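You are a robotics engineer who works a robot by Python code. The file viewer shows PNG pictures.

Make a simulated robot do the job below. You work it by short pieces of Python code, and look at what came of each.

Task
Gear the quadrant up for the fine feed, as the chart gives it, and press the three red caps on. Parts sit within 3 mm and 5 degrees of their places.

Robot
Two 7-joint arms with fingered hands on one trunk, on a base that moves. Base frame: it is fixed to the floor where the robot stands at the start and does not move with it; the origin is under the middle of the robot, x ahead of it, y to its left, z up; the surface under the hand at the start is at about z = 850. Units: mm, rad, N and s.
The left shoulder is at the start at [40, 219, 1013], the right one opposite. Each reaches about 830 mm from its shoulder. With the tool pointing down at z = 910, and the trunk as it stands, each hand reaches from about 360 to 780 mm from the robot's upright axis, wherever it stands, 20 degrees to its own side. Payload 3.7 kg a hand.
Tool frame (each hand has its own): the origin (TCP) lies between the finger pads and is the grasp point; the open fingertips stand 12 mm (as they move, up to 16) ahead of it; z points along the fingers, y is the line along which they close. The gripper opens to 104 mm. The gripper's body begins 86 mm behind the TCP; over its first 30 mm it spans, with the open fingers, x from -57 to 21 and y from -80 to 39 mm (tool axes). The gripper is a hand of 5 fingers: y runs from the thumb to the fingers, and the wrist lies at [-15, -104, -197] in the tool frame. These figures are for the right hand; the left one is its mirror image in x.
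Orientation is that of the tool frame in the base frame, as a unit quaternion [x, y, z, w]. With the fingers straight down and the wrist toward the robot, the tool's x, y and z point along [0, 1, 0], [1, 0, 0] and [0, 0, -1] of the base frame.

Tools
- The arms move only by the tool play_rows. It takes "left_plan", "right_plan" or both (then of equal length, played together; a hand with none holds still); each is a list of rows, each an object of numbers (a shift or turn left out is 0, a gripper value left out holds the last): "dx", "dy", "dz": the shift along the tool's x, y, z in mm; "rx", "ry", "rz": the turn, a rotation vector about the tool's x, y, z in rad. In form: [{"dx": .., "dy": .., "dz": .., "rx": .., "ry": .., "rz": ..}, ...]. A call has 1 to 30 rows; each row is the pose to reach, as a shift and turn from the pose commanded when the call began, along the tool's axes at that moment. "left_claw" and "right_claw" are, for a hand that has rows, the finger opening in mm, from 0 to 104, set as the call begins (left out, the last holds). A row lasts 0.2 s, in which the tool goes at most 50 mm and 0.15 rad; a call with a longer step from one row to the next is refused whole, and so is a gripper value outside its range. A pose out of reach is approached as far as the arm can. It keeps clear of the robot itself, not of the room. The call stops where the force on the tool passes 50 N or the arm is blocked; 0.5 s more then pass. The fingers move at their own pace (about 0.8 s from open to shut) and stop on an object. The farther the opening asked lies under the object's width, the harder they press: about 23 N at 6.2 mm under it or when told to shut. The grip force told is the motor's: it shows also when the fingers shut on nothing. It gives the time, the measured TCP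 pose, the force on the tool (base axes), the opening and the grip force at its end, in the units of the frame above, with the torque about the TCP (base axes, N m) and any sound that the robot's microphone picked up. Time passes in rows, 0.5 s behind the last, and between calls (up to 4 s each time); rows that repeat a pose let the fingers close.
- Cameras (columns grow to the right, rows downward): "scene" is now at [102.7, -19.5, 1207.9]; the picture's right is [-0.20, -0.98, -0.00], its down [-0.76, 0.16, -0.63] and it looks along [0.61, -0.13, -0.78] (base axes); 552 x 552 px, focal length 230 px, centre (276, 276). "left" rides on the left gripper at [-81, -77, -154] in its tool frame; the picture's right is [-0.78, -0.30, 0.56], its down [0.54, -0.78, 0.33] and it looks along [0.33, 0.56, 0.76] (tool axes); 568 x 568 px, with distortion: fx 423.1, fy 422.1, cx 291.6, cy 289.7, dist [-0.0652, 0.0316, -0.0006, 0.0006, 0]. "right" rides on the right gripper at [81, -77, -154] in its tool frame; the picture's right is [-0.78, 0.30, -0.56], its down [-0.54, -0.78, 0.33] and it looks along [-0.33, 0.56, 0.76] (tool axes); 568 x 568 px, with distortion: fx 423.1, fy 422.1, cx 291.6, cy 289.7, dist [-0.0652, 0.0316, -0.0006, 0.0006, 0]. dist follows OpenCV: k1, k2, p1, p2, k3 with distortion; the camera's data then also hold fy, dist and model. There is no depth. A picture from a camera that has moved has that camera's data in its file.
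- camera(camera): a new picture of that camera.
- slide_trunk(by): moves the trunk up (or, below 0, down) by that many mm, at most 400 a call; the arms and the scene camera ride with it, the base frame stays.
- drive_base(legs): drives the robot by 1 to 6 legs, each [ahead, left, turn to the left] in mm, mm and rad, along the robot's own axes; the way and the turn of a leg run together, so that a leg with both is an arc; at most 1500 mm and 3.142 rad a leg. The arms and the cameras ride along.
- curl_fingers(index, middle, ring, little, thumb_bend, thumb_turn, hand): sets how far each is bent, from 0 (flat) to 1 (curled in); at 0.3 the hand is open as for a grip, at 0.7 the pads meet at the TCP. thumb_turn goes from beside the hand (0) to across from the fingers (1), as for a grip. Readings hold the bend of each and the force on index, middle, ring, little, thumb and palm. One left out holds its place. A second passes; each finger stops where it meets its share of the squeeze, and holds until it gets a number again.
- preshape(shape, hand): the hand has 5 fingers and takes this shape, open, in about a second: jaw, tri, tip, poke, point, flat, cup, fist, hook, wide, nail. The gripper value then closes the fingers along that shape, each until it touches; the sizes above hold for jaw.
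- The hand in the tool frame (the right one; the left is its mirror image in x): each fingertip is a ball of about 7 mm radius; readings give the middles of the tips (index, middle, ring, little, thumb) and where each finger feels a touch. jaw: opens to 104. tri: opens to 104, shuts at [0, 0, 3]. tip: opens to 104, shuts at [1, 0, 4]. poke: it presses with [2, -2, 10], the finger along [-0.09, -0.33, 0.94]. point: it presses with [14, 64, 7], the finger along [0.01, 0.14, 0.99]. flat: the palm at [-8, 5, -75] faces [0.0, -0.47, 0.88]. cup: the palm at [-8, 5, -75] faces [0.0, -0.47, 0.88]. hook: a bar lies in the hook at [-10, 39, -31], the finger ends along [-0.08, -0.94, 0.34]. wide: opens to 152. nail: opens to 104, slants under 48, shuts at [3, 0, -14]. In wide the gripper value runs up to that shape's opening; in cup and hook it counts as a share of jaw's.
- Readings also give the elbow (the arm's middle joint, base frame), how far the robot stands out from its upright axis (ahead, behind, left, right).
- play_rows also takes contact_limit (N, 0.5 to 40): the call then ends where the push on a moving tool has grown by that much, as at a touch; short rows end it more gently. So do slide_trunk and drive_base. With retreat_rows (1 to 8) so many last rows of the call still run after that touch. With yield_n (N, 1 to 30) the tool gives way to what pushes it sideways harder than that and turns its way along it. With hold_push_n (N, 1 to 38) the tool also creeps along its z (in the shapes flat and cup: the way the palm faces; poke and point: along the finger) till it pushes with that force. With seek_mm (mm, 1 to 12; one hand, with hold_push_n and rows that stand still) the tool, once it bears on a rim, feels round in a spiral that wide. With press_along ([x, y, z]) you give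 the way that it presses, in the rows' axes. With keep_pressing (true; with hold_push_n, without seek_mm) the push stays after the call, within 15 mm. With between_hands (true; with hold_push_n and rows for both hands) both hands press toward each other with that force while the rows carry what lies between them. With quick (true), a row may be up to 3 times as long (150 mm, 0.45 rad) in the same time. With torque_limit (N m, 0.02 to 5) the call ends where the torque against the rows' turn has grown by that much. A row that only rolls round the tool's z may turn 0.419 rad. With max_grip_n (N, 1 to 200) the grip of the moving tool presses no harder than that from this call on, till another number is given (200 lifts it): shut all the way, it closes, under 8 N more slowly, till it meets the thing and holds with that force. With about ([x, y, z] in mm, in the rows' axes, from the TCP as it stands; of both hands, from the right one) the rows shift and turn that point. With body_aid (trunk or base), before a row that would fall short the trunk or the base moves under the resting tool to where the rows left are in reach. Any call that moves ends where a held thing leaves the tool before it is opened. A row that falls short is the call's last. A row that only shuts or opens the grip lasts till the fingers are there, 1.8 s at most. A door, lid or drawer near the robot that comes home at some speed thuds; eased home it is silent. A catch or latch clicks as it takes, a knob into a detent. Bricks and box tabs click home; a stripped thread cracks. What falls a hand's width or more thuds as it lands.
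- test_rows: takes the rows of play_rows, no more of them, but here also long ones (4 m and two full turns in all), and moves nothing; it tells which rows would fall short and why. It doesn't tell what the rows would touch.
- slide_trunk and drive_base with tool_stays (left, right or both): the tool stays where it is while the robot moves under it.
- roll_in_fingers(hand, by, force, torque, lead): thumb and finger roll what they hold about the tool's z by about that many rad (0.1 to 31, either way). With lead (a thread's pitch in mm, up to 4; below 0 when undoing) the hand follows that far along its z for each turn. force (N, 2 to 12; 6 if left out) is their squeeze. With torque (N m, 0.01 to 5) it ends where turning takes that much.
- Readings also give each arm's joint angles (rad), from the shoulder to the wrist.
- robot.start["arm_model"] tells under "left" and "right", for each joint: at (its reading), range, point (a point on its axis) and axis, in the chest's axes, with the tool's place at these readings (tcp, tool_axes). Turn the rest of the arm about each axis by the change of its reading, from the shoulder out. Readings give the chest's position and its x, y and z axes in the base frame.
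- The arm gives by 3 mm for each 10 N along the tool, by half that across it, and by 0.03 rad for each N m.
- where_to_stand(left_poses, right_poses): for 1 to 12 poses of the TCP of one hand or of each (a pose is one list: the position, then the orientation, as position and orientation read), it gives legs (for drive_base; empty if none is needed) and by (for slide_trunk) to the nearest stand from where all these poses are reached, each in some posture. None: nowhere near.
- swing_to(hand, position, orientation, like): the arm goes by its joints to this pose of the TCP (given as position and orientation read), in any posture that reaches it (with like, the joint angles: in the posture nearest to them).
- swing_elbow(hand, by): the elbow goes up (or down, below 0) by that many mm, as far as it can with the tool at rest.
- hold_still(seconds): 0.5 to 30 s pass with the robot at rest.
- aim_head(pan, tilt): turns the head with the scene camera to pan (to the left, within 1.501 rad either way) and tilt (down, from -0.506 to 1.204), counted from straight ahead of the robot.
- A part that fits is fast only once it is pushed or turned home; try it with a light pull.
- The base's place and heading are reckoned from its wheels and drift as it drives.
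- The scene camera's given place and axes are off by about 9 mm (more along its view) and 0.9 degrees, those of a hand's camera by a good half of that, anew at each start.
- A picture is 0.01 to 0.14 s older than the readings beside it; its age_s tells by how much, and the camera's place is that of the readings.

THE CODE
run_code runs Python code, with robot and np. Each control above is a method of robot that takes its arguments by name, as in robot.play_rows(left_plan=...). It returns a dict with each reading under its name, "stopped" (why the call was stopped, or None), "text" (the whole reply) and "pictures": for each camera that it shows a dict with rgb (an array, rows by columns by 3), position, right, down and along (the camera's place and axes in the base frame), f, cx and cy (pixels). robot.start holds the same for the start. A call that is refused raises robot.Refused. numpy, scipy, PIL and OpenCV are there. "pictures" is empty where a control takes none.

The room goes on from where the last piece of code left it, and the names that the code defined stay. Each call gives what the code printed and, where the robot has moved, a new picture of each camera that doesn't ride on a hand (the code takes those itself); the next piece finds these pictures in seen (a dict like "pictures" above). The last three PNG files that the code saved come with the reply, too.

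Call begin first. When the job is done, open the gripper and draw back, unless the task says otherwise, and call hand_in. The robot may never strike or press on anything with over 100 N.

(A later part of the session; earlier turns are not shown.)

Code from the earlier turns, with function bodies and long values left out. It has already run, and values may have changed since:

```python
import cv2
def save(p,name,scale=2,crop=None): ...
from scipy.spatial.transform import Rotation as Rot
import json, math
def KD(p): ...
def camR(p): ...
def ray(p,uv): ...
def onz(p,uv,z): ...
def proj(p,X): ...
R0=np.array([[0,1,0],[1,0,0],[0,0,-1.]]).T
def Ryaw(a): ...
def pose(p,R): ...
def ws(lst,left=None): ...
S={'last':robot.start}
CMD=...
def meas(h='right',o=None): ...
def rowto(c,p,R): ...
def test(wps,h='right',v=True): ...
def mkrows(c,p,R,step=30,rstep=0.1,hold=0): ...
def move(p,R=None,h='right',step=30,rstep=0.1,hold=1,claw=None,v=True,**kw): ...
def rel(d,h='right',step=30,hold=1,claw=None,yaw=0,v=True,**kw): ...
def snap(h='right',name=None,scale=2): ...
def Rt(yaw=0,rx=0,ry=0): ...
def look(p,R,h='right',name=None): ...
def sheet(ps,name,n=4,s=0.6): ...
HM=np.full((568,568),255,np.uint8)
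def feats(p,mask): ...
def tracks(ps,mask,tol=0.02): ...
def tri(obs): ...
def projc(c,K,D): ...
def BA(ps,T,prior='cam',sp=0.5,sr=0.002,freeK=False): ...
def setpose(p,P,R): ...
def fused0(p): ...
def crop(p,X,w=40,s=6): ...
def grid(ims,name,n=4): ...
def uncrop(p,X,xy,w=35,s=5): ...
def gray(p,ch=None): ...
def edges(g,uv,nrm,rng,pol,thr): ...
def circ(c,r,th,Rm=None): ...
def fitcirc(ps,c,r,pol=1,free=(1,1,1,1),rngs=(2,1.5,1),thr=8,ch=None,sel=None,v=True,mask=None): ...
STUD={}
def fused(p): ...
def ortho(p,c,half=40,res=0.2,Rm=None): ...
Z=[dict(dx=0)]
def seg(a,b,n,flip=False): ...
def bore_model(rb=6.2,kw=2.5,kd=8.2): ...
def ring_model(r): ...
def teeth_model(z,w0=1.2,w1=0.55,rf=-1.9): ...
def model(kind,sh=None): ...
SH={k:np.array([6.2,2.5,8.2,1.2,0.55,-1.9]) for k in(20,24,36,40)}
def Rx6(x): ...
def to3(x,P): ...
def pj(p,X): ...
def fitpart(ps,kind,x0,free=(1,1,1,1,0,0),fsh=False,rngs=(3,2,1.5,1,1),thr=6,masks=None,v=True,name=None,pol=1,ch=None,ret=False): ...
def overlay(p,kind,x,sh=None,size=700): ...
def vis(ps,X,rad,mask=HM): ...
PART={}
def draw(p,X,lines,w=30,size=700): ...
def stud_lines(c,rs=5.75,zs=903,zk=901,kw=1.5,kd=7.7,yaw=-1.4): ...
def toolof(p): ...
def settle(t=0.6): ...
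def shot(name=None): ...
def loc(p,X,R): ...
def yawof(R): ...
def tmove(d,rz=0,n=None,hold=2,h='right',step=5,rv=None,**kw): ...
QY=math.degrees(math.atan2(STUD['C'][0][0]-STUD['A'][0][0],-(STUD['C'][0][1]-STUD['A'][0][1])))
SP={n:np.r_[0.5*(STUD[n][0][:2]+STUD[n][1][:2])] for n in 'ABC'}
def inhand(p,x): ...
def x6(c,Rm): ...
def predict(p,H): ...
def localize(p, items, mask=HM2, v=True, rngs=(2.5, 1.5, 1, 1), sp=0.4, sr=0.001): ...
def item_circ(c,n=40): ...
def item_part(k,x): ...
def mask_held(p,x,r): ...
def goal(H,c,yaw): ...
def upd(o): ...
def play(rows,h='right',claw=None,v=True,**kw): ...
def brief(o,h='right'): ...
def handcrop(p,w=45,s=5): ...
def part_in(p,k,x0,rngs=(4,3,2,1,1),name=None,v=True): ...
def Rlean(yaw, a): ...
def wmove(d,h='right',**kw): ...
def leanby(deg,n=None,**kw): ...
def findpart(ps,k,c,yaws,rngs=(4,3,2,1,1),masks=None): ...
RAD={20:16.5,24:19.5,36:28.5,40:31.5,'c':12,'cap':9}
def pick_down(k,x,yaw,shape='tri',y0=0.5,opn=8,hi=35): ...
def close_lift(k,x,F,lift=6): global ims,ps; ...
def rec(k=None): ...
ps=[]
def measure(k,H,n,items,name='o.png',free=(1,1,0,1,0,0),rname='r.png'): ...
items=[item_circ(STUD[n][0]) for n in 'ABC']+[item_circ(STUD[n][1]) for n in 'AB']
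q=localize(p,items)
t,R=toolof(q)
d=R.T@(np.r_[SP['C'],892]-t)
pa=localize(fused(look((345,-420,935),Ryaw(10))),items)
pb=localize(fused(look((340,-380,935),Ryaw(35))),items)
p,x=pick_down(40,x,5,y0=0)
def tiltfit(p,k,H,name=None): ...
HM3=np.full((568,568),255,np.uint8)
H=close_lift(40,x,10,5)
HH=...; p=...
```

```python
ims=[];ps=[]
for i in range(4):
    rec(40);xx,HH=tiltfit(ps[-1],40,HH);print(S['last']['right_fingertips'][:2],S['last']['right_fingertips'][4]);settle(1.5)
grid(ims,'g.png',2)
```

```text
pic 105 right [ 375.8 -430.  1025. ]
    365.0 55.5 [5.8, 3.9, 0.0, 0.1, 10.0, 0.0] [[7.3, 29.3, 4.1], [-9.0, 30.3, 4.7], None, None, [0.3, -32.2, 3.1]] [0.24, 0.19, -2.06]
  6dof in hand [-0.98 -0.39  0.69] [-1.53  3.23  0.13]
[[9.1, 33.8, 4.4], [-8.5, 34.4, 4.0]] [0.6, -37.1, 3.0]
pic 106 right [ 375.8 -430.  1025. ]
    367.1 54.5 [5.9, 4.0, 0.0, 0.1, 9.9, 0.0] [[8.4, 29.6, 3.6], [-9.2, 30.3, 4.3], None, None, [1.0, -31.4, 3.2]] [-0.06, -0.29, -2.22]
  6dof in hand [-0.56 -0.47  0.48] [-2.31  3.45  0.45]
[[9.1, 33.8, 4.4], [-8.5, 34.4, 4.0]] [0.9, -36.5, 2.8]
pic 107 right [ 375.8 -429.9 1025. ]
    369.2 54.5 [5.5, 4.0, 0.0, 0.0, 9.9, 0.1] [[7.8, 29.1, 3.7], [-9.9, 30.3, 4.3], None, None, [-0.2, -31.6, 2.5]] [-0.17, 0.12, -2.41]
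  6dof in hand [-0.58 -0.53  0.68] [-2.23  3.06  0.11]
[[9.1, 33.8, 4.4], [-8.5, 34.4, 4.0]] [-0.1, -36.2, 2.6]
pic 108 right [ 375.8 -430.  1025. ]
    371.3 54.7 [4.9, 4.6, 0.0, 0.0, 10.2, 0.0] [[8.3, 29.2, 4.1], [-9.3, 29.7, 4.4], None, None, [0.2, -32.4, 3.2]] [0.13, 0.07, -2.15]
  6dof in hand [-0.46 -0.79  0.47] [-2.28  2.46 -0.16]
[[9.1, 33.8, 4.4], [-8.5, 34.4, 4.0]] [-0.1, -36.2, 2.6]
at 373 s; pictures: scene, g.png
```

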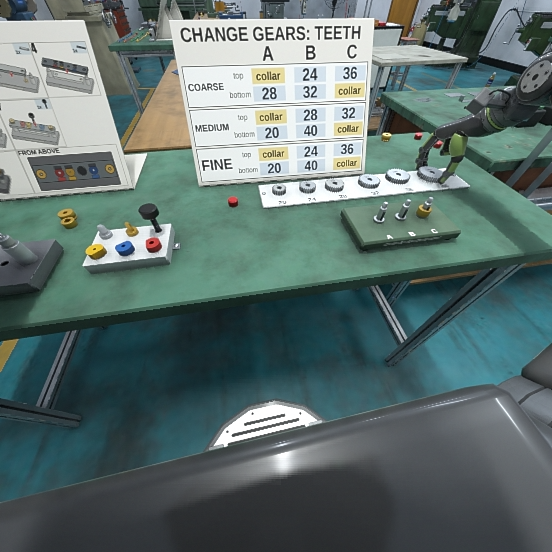

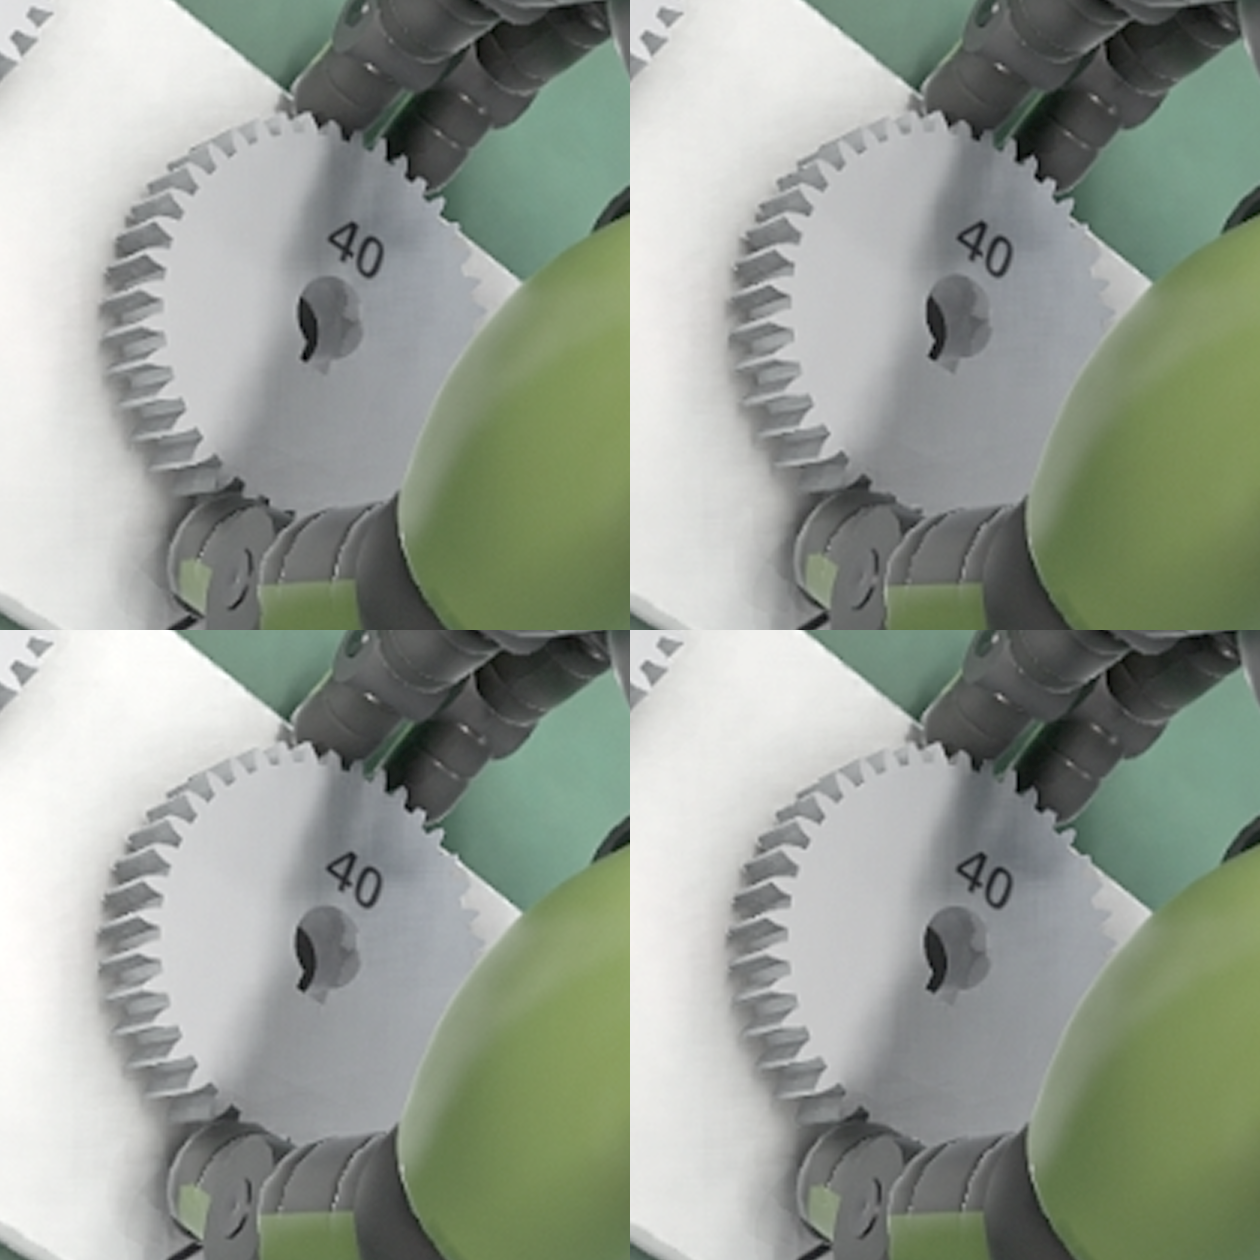

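```python
ims=[];ps=[]
tmove((0,0,-4),step=2,v=False)
for i in range(4):
    rec(40);xx,HH=tiltfit(ps[-1],40,HH);settle(1.5)
grid(ims,'g.png',2)
```

```text
pic 109 right [ 374.5 -429.5 1028.9]
    374.3 54.7 [5.1, 4.6, 0.0, 0.0, 10.0, 0.0] [[7.7, 28.8, 3.7], [-9.1, 29.5, 4.1], None, None, [-0.2, -32.4, 3.2]] [-0.17, -0.24, -1.97]
  6dof in hand [-0.5  -0.75  0.54] [-2.25  2.46 -0.21]
pic 110 right [ 374.5 -429.5 1028.9]
    376.4 55.2 [5.1, 4.3, 0.0, 0.0, 10.0, 0.0] [[7.8, 28.3, 4.0], [-8.2, 29.2, 3.8], None, None, [0.7, -32.2, 3.3]] [-0.1, -0.09, -2.35]
  6dof in hand [-0.14 -0.83  0.75] [-2.91  2.39 -0.65]
pic 111 right [ 374.5 -429.5 1028.9]
    378.5 54.6 [5.3, 4.3, 0.0, 0.1, 10.1, 0.0] [[8.3, 29.1, 3.7], [-7.8, 30.7, 3.8], None, None, [2.1, -32.8, 2.6]] [0.02, -0.18, -2.35]
  6dof in hand [-0.3  -0.75  0.53] [-2.59  2.36 -0.34]
pic 112 right [ 374.5 -429.5 1028.9]
    380.6 54.6 [5.4, 4.4, 0.1, 0.0, 10.0, 0.1] [[7.9, 28.8, 3.6], [-9.2, 29.7, 3.5], None, None, [1.2, -31.7, 3.4]] [-0.08, 0.09, -2.52]
  6dof in hand [-0.3  -0.76  0.53] [-2.61  2.32 -0.3 ]
at 382 s; pictures: scene, g.png
```

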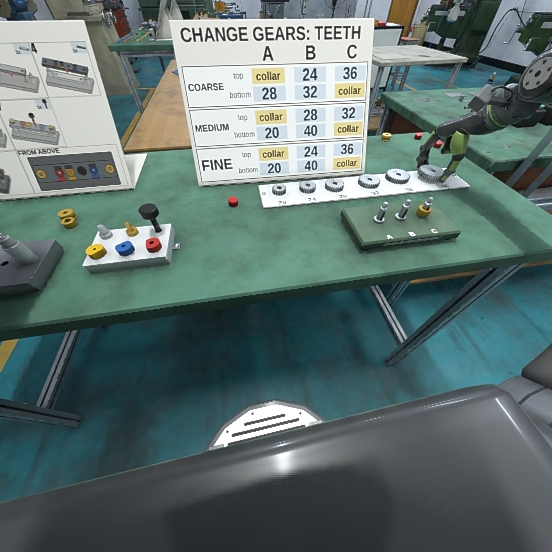

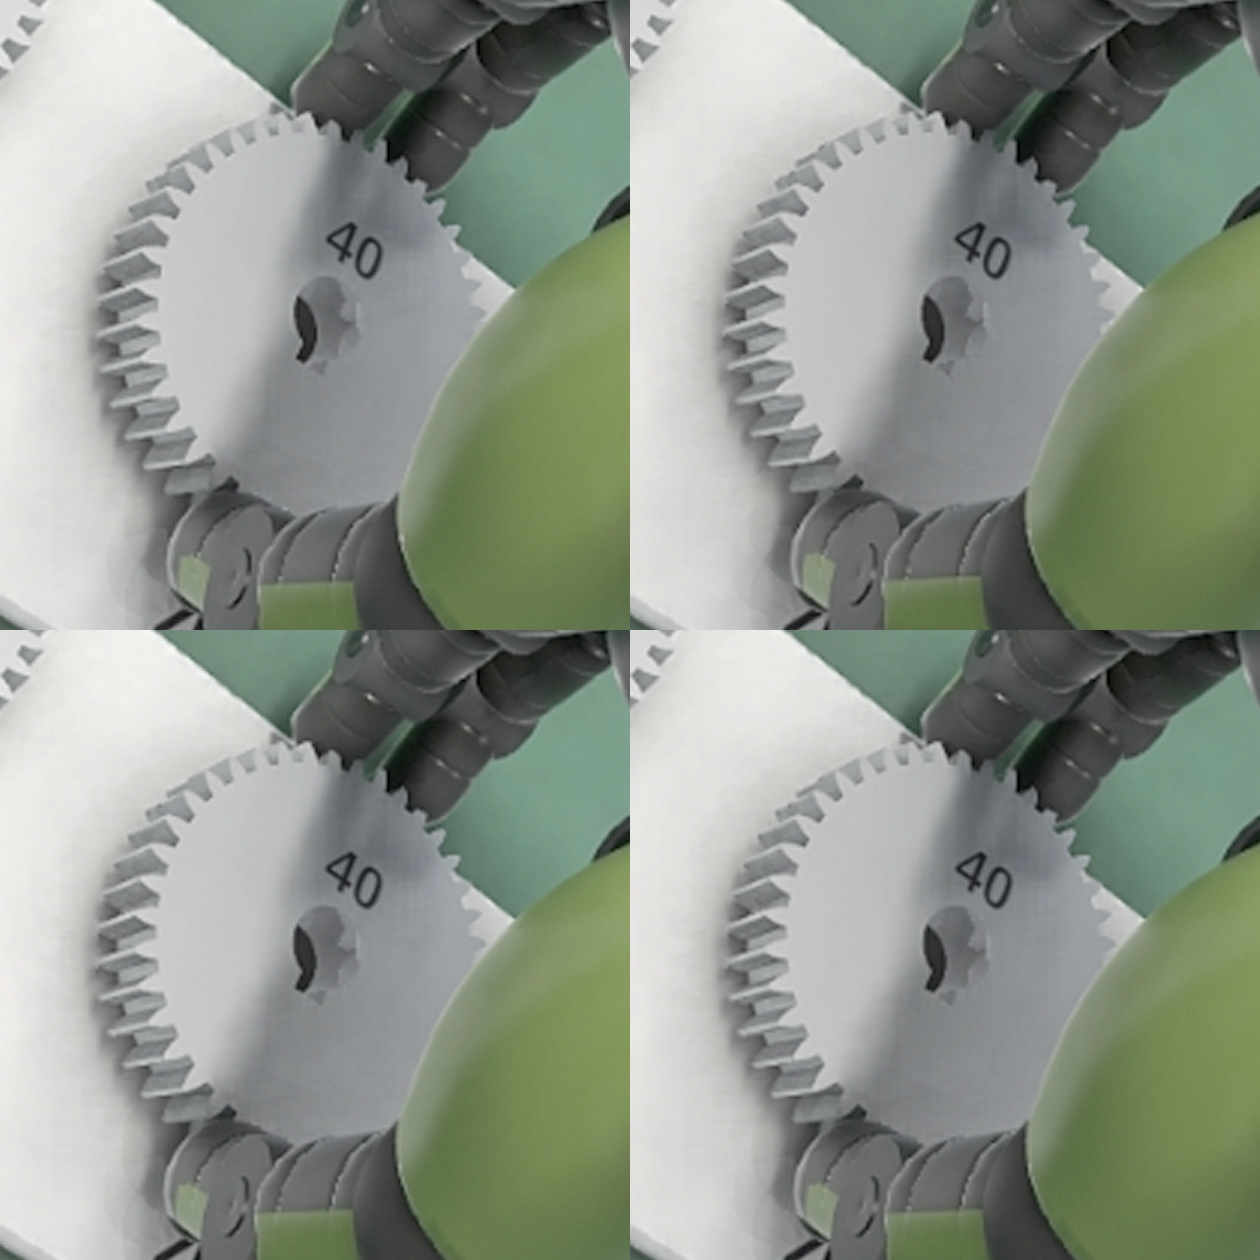

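```python
H=HH
t,R=goal(H,(400,-490,886),QY);rel((0,0,8),step=8,v=False,hold=0);move(t,R,step=12,v=False)
p=shot();xx,H=tiltfit(p,40,H)
assert abs(H[0][2])<1.5
t,R=goal(H,(385,-430,934),QY);move(t,R,step=12,hold=0,v=False)
t,R=goal(H,np.r_[SP['B'],933],QY);move(t,R,step=12,hold=1,v=False)
def measure6(k,H,n,items,rname='r.png'):
    p=shot(rname);xp=predict(p,H)
    q=localize(p,items,mask_held(p,xp,RAD[k]))
    x,HH=tiltfit(q,k,H,'o.png')
    bot=x[:3]-12*Rx6(x)[:,2]
    print('top',x[:2]-SP[n],'bottom',bot[:2]-SP[n],'z',x[2].round(2),'yaw',(x[3]-QY).round(2),'tilt',x[4:],S['last']['right_finger forces'],S['last'].get('right_mean force'));return q,x,HH
SH[28]=SH[24].copy();SH[32]=SH[36].copy()
FIX=[item_part(24,PART[24]),item_part(36,PART[36])]
items=[item_circ(STUD[n][0]) for n in 'ABC']+[item_circ(STUD[n][1]) for n in 'AB']
q,x,H=measure6(40,H,'B',items+FIX)
```

```text
pic 113 right [ 322.1 -404.5 1037.6]
  6dof in hand [-0.59 -0.79  0.64] [-2.17  2.47 -0.34]
pic 114 right [ 224.8 -235.2 1084.1]
loc [-0.1   0.32  0.19  0.04 -0.11  0.02] n [40, 30, 133] mad 0.1
  6dof in hand [-0.6  -0.64  0.78] [-2.28  3.38 -0.1 ]
top [-1.33  0.52] bottom [-1.44  0.77] z 932.2 yaw -0.42 tilt [1.17 0.54] [5.5, 4.3, 0.0, 0.1, 10.1, 0.1] [0.39, -0.19, -1.82]
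at 391 s; pictures: scene, r.png, o.png
```

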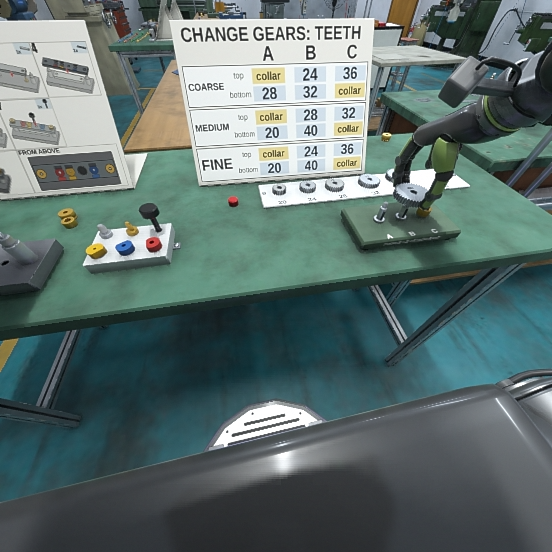

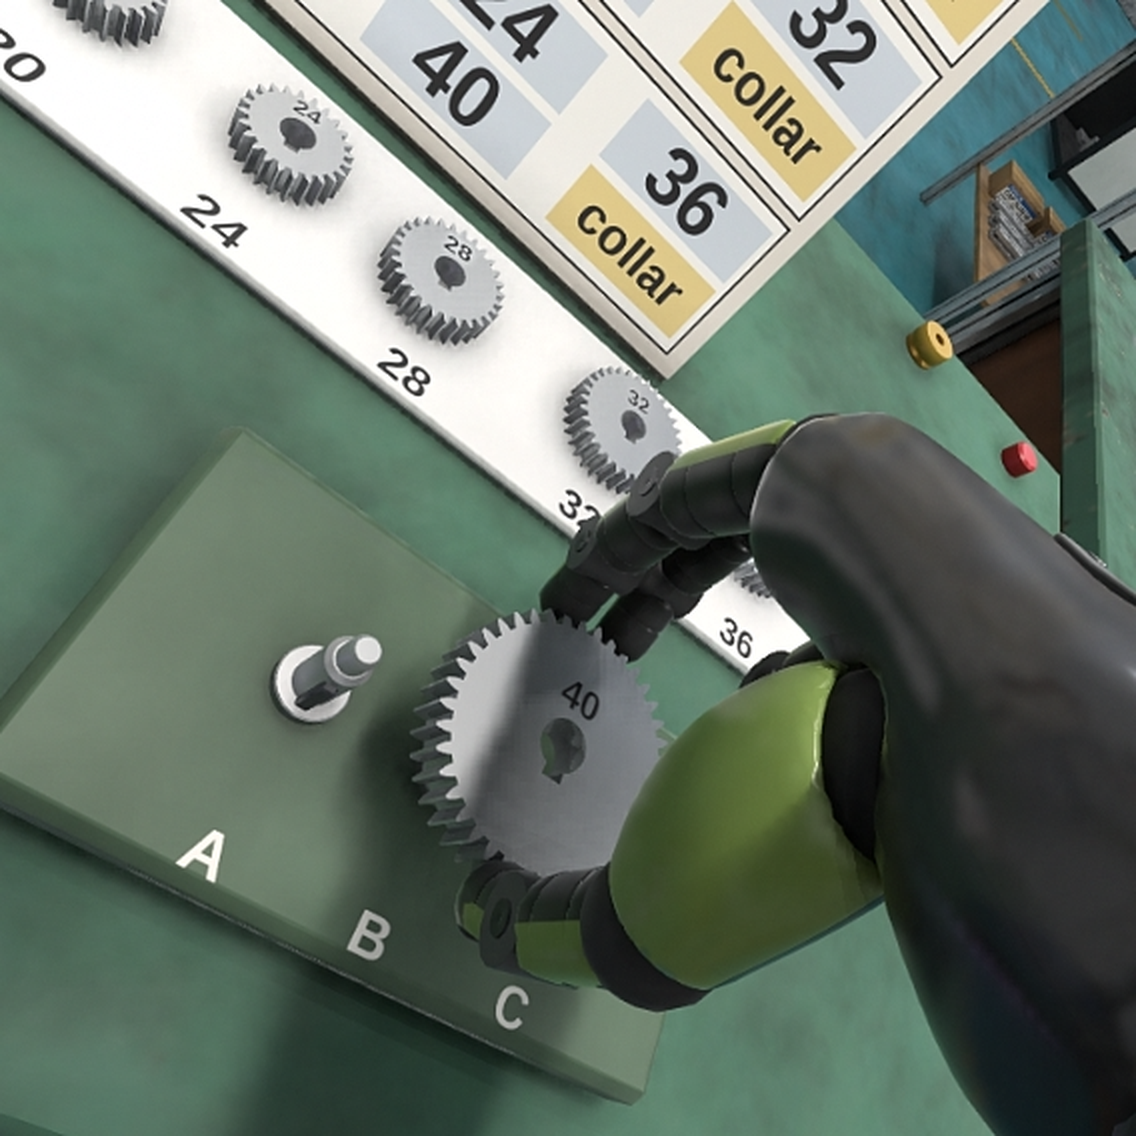

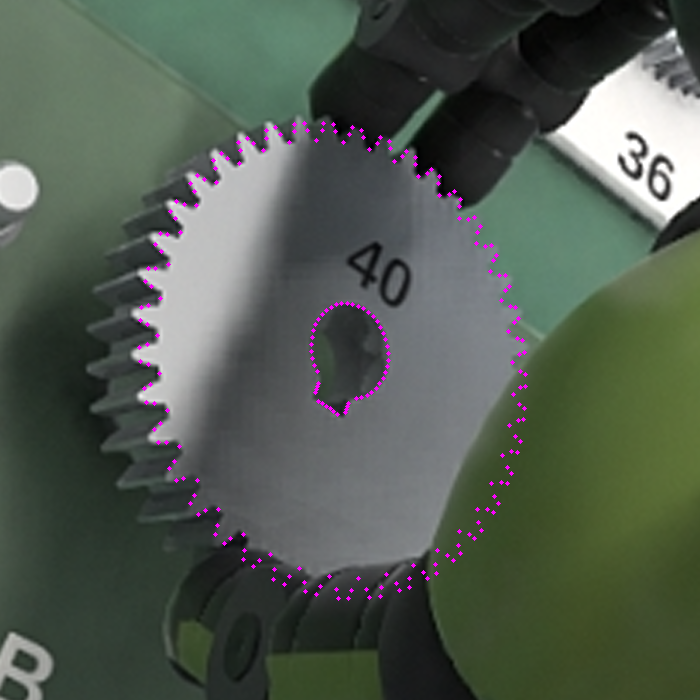

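```python
def correct(q,H,n,z,yaw=None,**kw):
    t,R=toolof(q);tg,Rg=goal(H,np.r_[SP[n],z],QY if yaw is None else yaw)
    return tmove(R.T@(tg-t),rv=Rot.from_matrix(R.T@Rg).as_rotvec(),**kw)
correct(q,H,'B',931,v=False)
o=wmove((0,0,-11),step=2,hold=1,contact_limit=2)
q,x,H=measure6(40,H,'B',items+FIX)
```

```text
t=393.2 p=[302.6, -324.5, 920.6] F=[0.1, 0.1, -2.5] T=[-0.02, 0.03, 0.0] gap=54.6 grip=9.9 ff=[5.5, 4.3, 0.0, 0.0, 10.1, 0.0]
   right_touch: [[8.5, 28.5, 3.8], [-8.1, 30.6, 4.4], None, None, [-0.2, -32.3, 3.1]]
pic 115 right [ 224.3 -234.1 1069.3]
loc [-0.06  0.5   0.11  0.19 -0.22 -0.03] n [40, 31, 134] mad 0.1
  6dof in hand [-0.63 -0.62  0.83] [-2.28  3.45 -0.12]
top [ 1.07 -0.91] bottom [ 1.11 -0.91] z 919.97 yaw 0.06 tilt [ 0.04 -0.21] [5.5, 4.3, 0.0, 0.1, 10.1, 0.0] [-0.36, -0.23, -2.41]
at 394 s; pictures: scene, r.png, o.png
```

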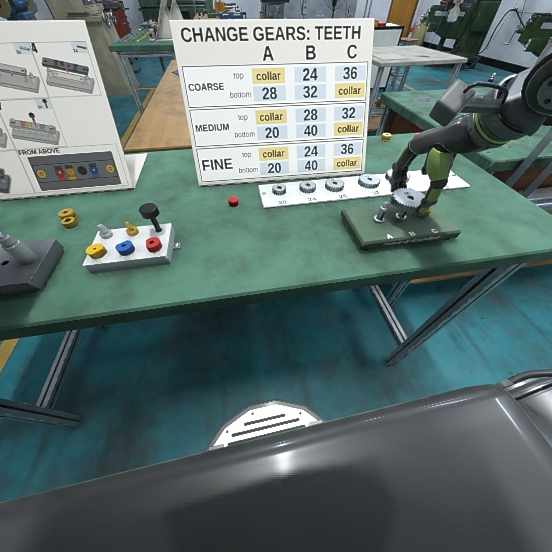

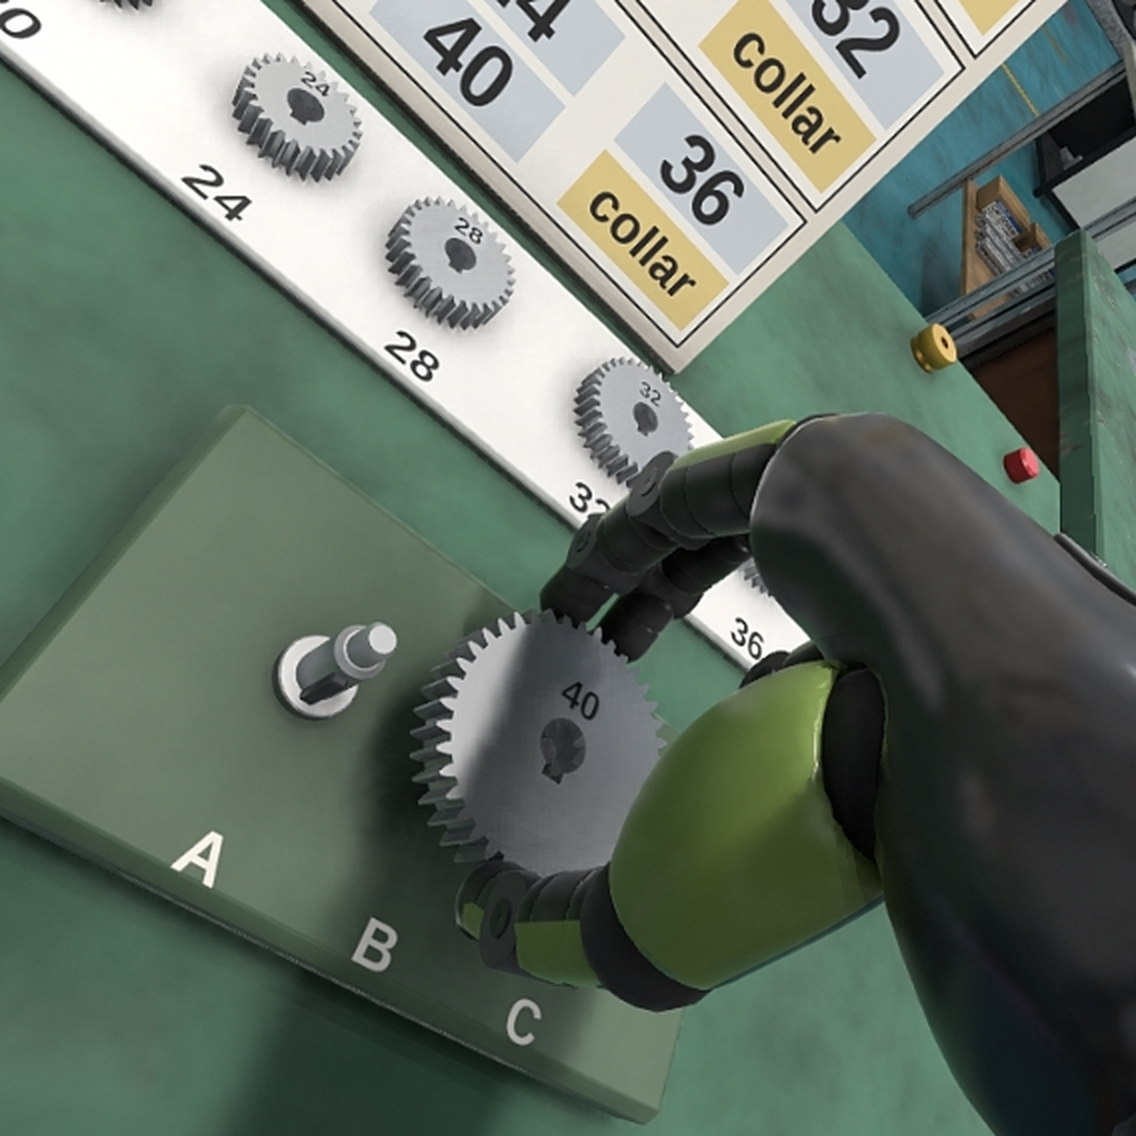

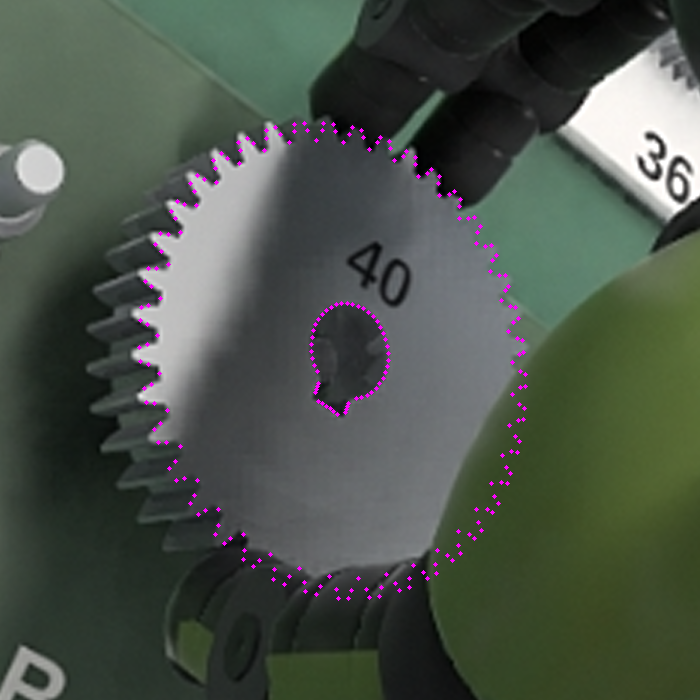

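```python
for i in range(4):
    e=SP['B']-x[:2]
    if np.linalg.norm(e)<0.45: break
    wmove((e[0]*0.8,e[1]*0.8,0),v=False);q,x,H=measure6(40,H,'B',items+FIX)
o=wmove((0,0,-29),step=1.0,hold=0,contact_limit=3)
q,x,H=measure6(40,H,'B',items+FIX)
```

```text
pic 116 right [ 223.3 -234.4 1070.4]
loc [-0.48  0.86 -0.1   0.08 -0.04  0.26] n [40, 32, 137] mad 0.101
  6dof in hand [-0.63 -0.61  0.84] [-2.27  3.44 -0.15]
top [0.31 0.01] bottom [0.35 0.03] z 920.65 yaw 0.03 tilt [ 0.1  -0.18] [5.5, 4.3, 0.0, 0.0, 10.1, 0.0] [-0.37, 0.41, -2.59]
t=401.4 p=[302.6, -322.6, 893.3] F=[-0.3, 0.6, 1.1] T=[0.03, 0.03, 0.0] gap=54.7 grip=10.1 ff=[5.0, 4.2, 0.0, 0.0, 10.1, 0.0]
   right_touch: [[7.3, 28.5, 3.9], [-7.5, 29.5, 4.4], None, None, [-0.3, -31.5, 3.2]]
pic 117 right [ 223.8 -232.9 1042. ]
loc [-0.72  0.22  0.22  0.07 -0.05  0.11] n [40, 23, 119] mad 0.098
  6dof in hand [-0.74 -0.65  0.68] [-2.2   3.46  0.15]
top [-0.01  0.2 ] bottom [-0.03  0.21] z 892.8 yaw 0.08 tilt [0.06 0.08] [5.4, 4.4, 0.0, 0.0, 9.8, 0.0] [-0.15, 0.07, 0.65]
at 402 s; pictures: scene, r.png, o.png
```

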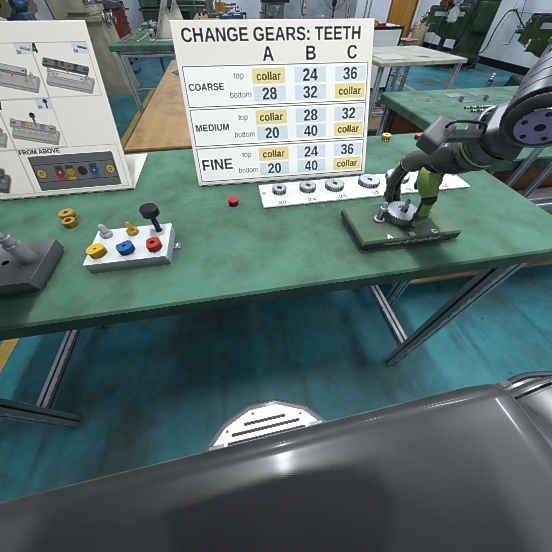

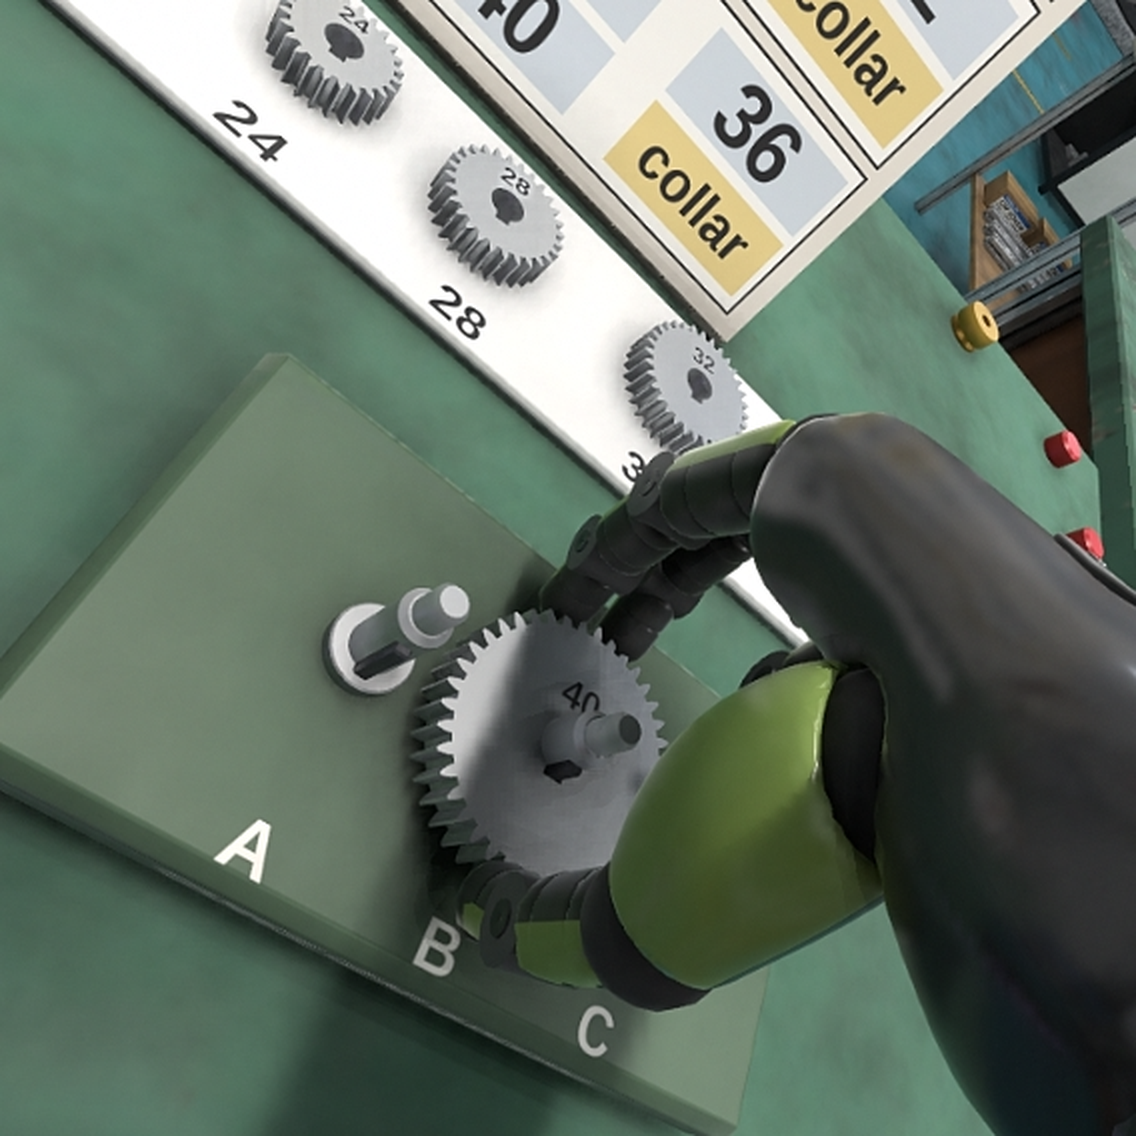

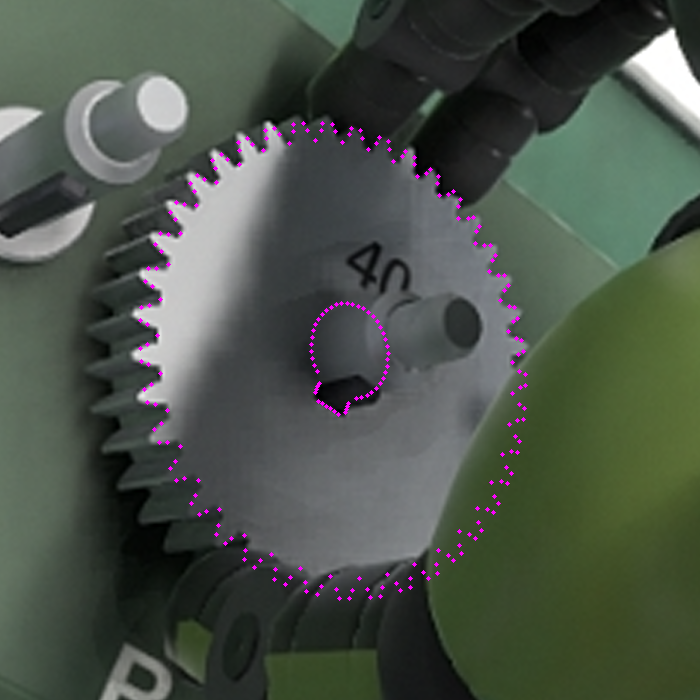

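```python
o=play(Z*4,claw=80,v=False)
wmove((0,0,50),step=10,v=False)
items=[item_circ(STUD[n][0]) for n in 'ABC']+[item_circ(STUD['A'][1])]
def inspect(k,n,z,poses=(((335,-385,940),0),((335,-340,940),30)),name='g.png'):
    ps=[localize(fused(look(p,Ryaw(a))),items,HM) for p,a in poses]
    x=fitpart(ps,k,np.r_[SP[n],z,QY,0,0],free=(1,1,1,1,0,0),masks=HM,v=False,rngs=(2.5,2,1.5,1,1));x=fitpart(ps,k,x,free=(1,1,1,1,1,1),masks=HM,rngs=(1,1))
    print('off',x[:2]-SP[n],'z',x[2],'yaw',x[3]-QY)
    grid([overlay(ps[0],k,x),ortho(ps[0],np.r_[SP['B'],z],70,0.2)],name,2);return x,ps
PART['B40'],_=inspect(40,'B',892)
CMD['right']=meas()
for a in (10,20,25,30,35):
    o=test([((420,-200,930),Ryaw(a)),((466,-117,905),Ryaw(a)),((466,-117,866),Ryaw(a))],v=False);print(a,o['text'].split('\n')[0][:200])
```

```text
pic 118 right [ 257.1 -302.2 1093.1]
loc [-0.39 -0.28  0.8  -0.09  0.08 -0.08] n [39, 40, 12] mad 0.101
pic 119 right [ 228.2 -307.8 1096.9]
loc [ 0.31 -0.59  0.06 -0.11  0.17 -0.06] n [40, 40, 32] mad 0.098
40 [ 301.64 -323.36  892.44   -1.28    0.09   -0.28]  n 469 mad 0.102
off [ 0.28 -0.05] z 892.43539739699 yaw 0.12153402707727867
10 every row is in reach
20 every row is in reach
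25 every row is in reach
30 every row is in reach
35 every row is in reach
at 410 s; pictures: scene, g.png
```

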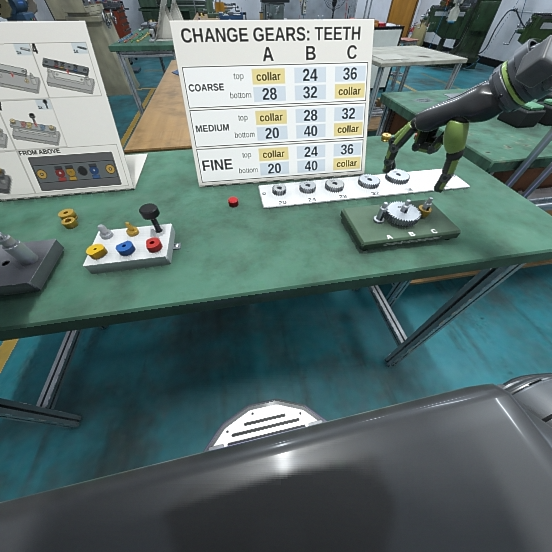

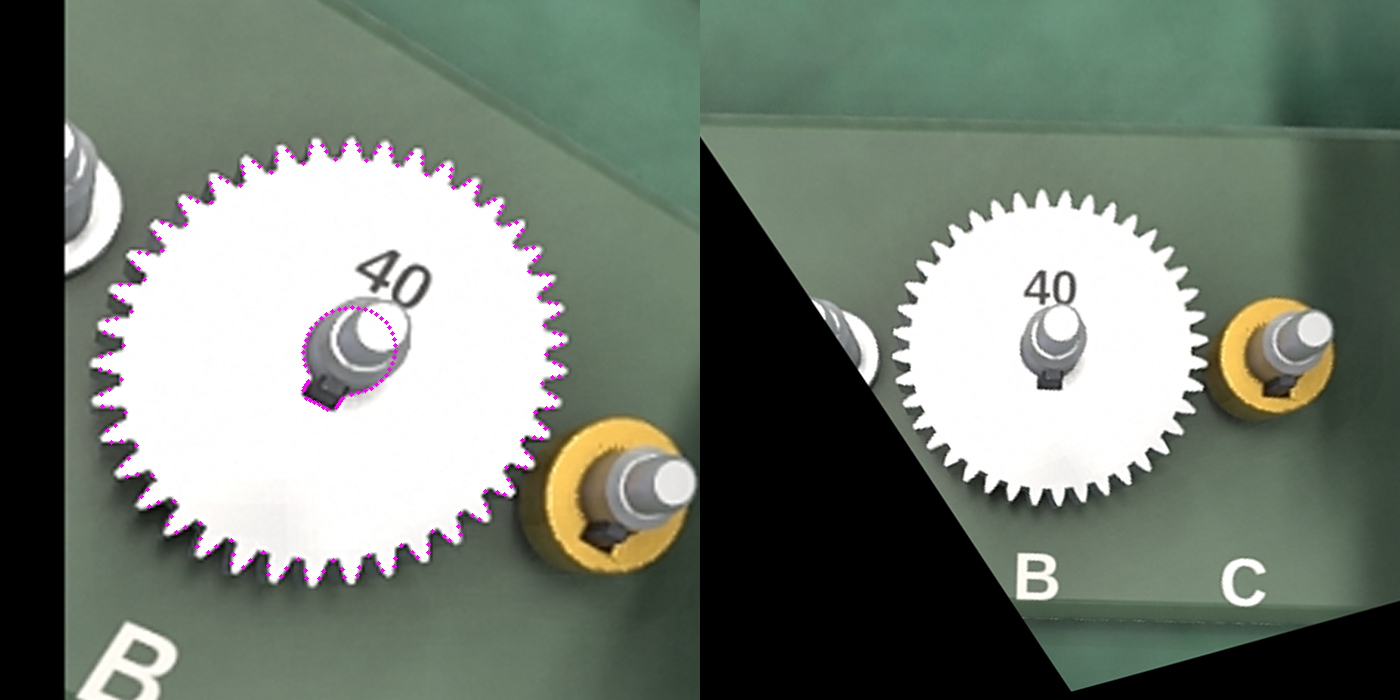

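```python
move((420,-200,930),Ryaw(18),v=False,claw=47)
x=PART[20].copy()
p,x=pick_down(20,x,18,y0=0)
tiltfit(p,20,inhand(p,x))
H=close_lift(20,x,7,8)
for p in ps: xx,HH=tiltfit(p,20,H)
```

```text
pic 120 right [ 366.2  -65.  1037. ]
20 [ 465.86 -117.62  868.56   13.63    0.      0.  ]  n 61 mad 0.066
in tool [ 1.89  0.96 13.97]
t=418.5 p=[467.6, -117.9, 868.7] F=[0.8, -0.6, 1.0] T=[-0.02, -0.01, 0.0] gap=42.3 grip=0.0 ff=[0.0, 0.8, 0.0, 0.1, 0.0, 0.0]
   right_touch: [None, [-12.3, 26.0, 11.5], None, None, None]
   stopped in row 8 (right hand): the force on the tool changed by as much as was asked; the commanded pose now lies on the row's line, as far along as the tool got
pic 121 right [ 368.9  -61.1 1021.7]
20 [ 466.18 -117.95  868.56   11.04    0.      0.  ]  n 40 mad 0.228
in tool [-0.45 -1.43 -0.33]
  6dof in hand [ 0.87 -1.95 -1.91] [-3.77  6.12  6.14]
t=422.4 p=[467.7, -118.3, 868.8] F=[0.15, 0.09, 2.17] T=[0.04, -0.01, 0.0] gap=25.8 grip=7.1 ff=[4.1, 3.5, 0.0, 0.0, 7.9, 0.0]
   right_touch: [[8.9, 14.2, 5.5], [-6.6, 13.5, 4.1], None, None, [2.0, -18.5, 4.4]]
pic 122 right [ 369.1  -61.6 1021.9]
    423.0 25.8 [4.1, 3.5, 0.0, 0.0, 8.0, 0.0] [[9.9, 14.6, 6.1], [-7.2, 14.1, 4.3], None, None, [2.0, -18.4, 6.0]] [0.57, -0.36, 2.56]
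20 [ 466.62 -116.74  868.56   10.47    0.      0.  ]  n 57 mad 0.09
closed [ 1.   -0.64 -0.17] [-7.43  0.35 -0.17]
pic 123 right [ 369.2  -61.6 1028.7]
    424.7 25.2 [2.3, 2.5, 0.0, 0.1, 4.7, 0.0] [[7.6, 13.9, 4.3], [-7.3, 13.7, 3.5], None, None, [1.1, -16.7, 2.6]] [0.06, 0.11, -0.55]
pic 124 right [ 369.2  -61.6 1028.7]
    427.3 25.2 [2.3, 2.4, 0.0, 0.1, 4.8, 0.1] [[8.5, 13.7, 4.5], [-6.5, 14.8, 4.6], None, None, [1.6, -17.2, 3.1]] [-0.18, -0.05, -0.52]
20 [ 466.28 -116.    874.98   10.92    0.02   -0.08]  n 44 mad 0.095
lifted [ 1.23 -1.21 -0.17] [-6.99  0.35 -0.17]
20 [ 466.27 -115.99  874.98   10.93    0.02   -0.08]  n 43 mad 0.086
lifted [ 1.23 -1.21 -0.17] [-6.98  0.35 -0.17]
  6dof in hand [ 1.88 -1.52 -2.01] [-7.36  0.74  0.58]
  6dof in hand [ 2.13 -2.11 -1.99] [-6.94  1.06  0.25]
  6dof in hand [ 1.7  -1.68 -1.11] [-6.95  0.8  -0.11]
at 427 s; pictures: scene, g.png
```

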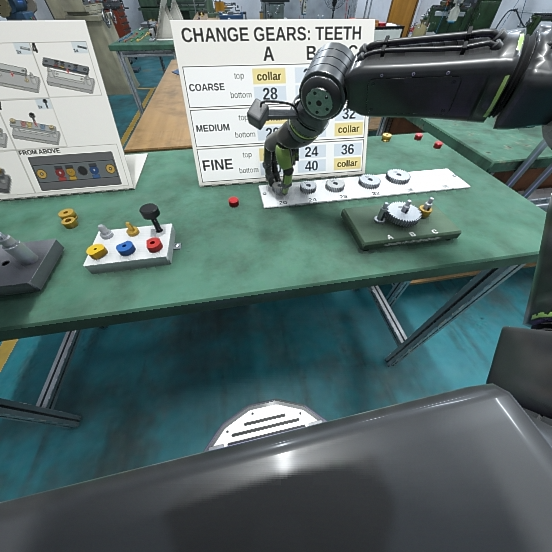

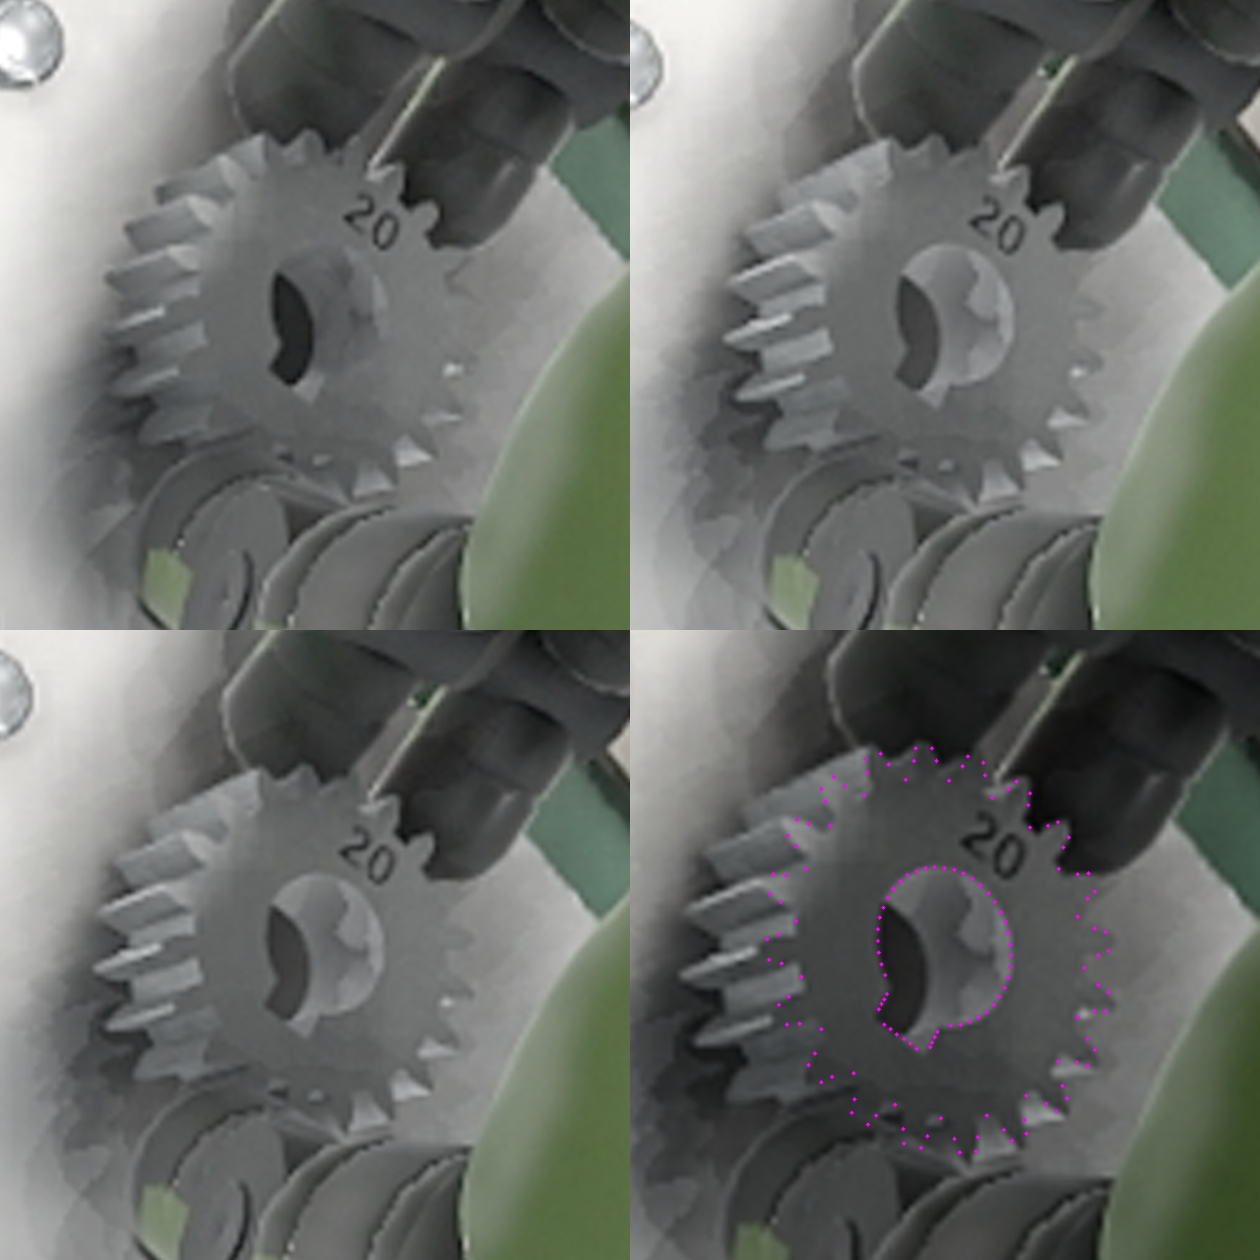

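```python
def tiltfit(p,k,H,name=None,fz=None):
    fz=(k in(36,40)) if fz is None else fz
    x=fitpart([p],k,predict(p,H),free=(1,1,0,1,0,0),rngs=(2.5,2,1.5),v=False,masks=HM3,pol=0,thr=4)
    x=fitpart([p],k,x,free=(1,1,fz,1,1,1),rngs=(1.5,1.2,1,1),v=False,name=name,masks=HM3,pol=0,thr=4)
    HH=inhand(p,x);print('  in hand',HH[0],x6(HH[0],R0@HH[1])[3:]);return x,HH
for p in ps: xx,HH=tiltfit(p,20,H);tiltfit(p,20,H,fz=1)
H=HH
t,R=goal(H,(400,-170,886),QY);rel((0,0,8),step=8,v=False,hold=0);move(t,R,step=12,v=False)
p=shot();xx,H=tiltfit(p,20,H)
t,R=goal(H,(370,-215,933),QY);move(t,R,step=12,hold=0,v=False)
t,R=goal(H,np.r_[SP['A'],933],QY);move(t,R,step=12,hold=1,v=False)
items=[item_circ(STUD[n][0]) for n in 'ABC']+[item_circ(STUD['A'][1]),item_part(40,PART['B40'])]
for k,c in((28,(463,-250,868.55,3)),(32,(462,-339,868.55,3))):
    pass
q,x,H=measure6(20,H,'A',items+FIX)
```

```text
in hand [ 1.   -0.65 -0.17] [-7.45  0.45 -0.26]
  in hand [ 1.07 -0.71 -0.31] [-7.45  0.51 -0.21]
  in hand [ 1.22 -1.22 -0.17] [-6.99  0.5  -0.62]
  in hand [ 1.5  -1.48 -0.73] [-6.94  0.68 -0.5 ]
  in hand [ 1.23 -1.22 -0.17] [-6.93  0.54 -0.67]
  in hand [ 1.44 -1.42 -0.59] [-6.89  0.64 -0.61]
pic 125 right [ 317.7  -95.4 1041.8]
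  in hand [ 1.31 -1.25 -0.17] [-6.95  0.67 -0.45]
pic 126 right [ 218.3 -203.9 1087.8]
loc [-0.04  0.04 -0.55 -0.06 -0.03  0.12] n [13, 44, 132] mad 0.099
  in hand [ 1.49 -1.26 -0.18] [-7.01  0.33 -0.33]
top [-2.66 -0.1 ] bottom [-2.71 -0.14] z 932.93 yaw -0.18 tilt [-0.2   0.24] [2.4, 2.3, 0.1, 0.0, 4.8, 0.1] [-0.2, -0.01, -0.78]
at 435 s; pictures: scene, r.png, o.png
```

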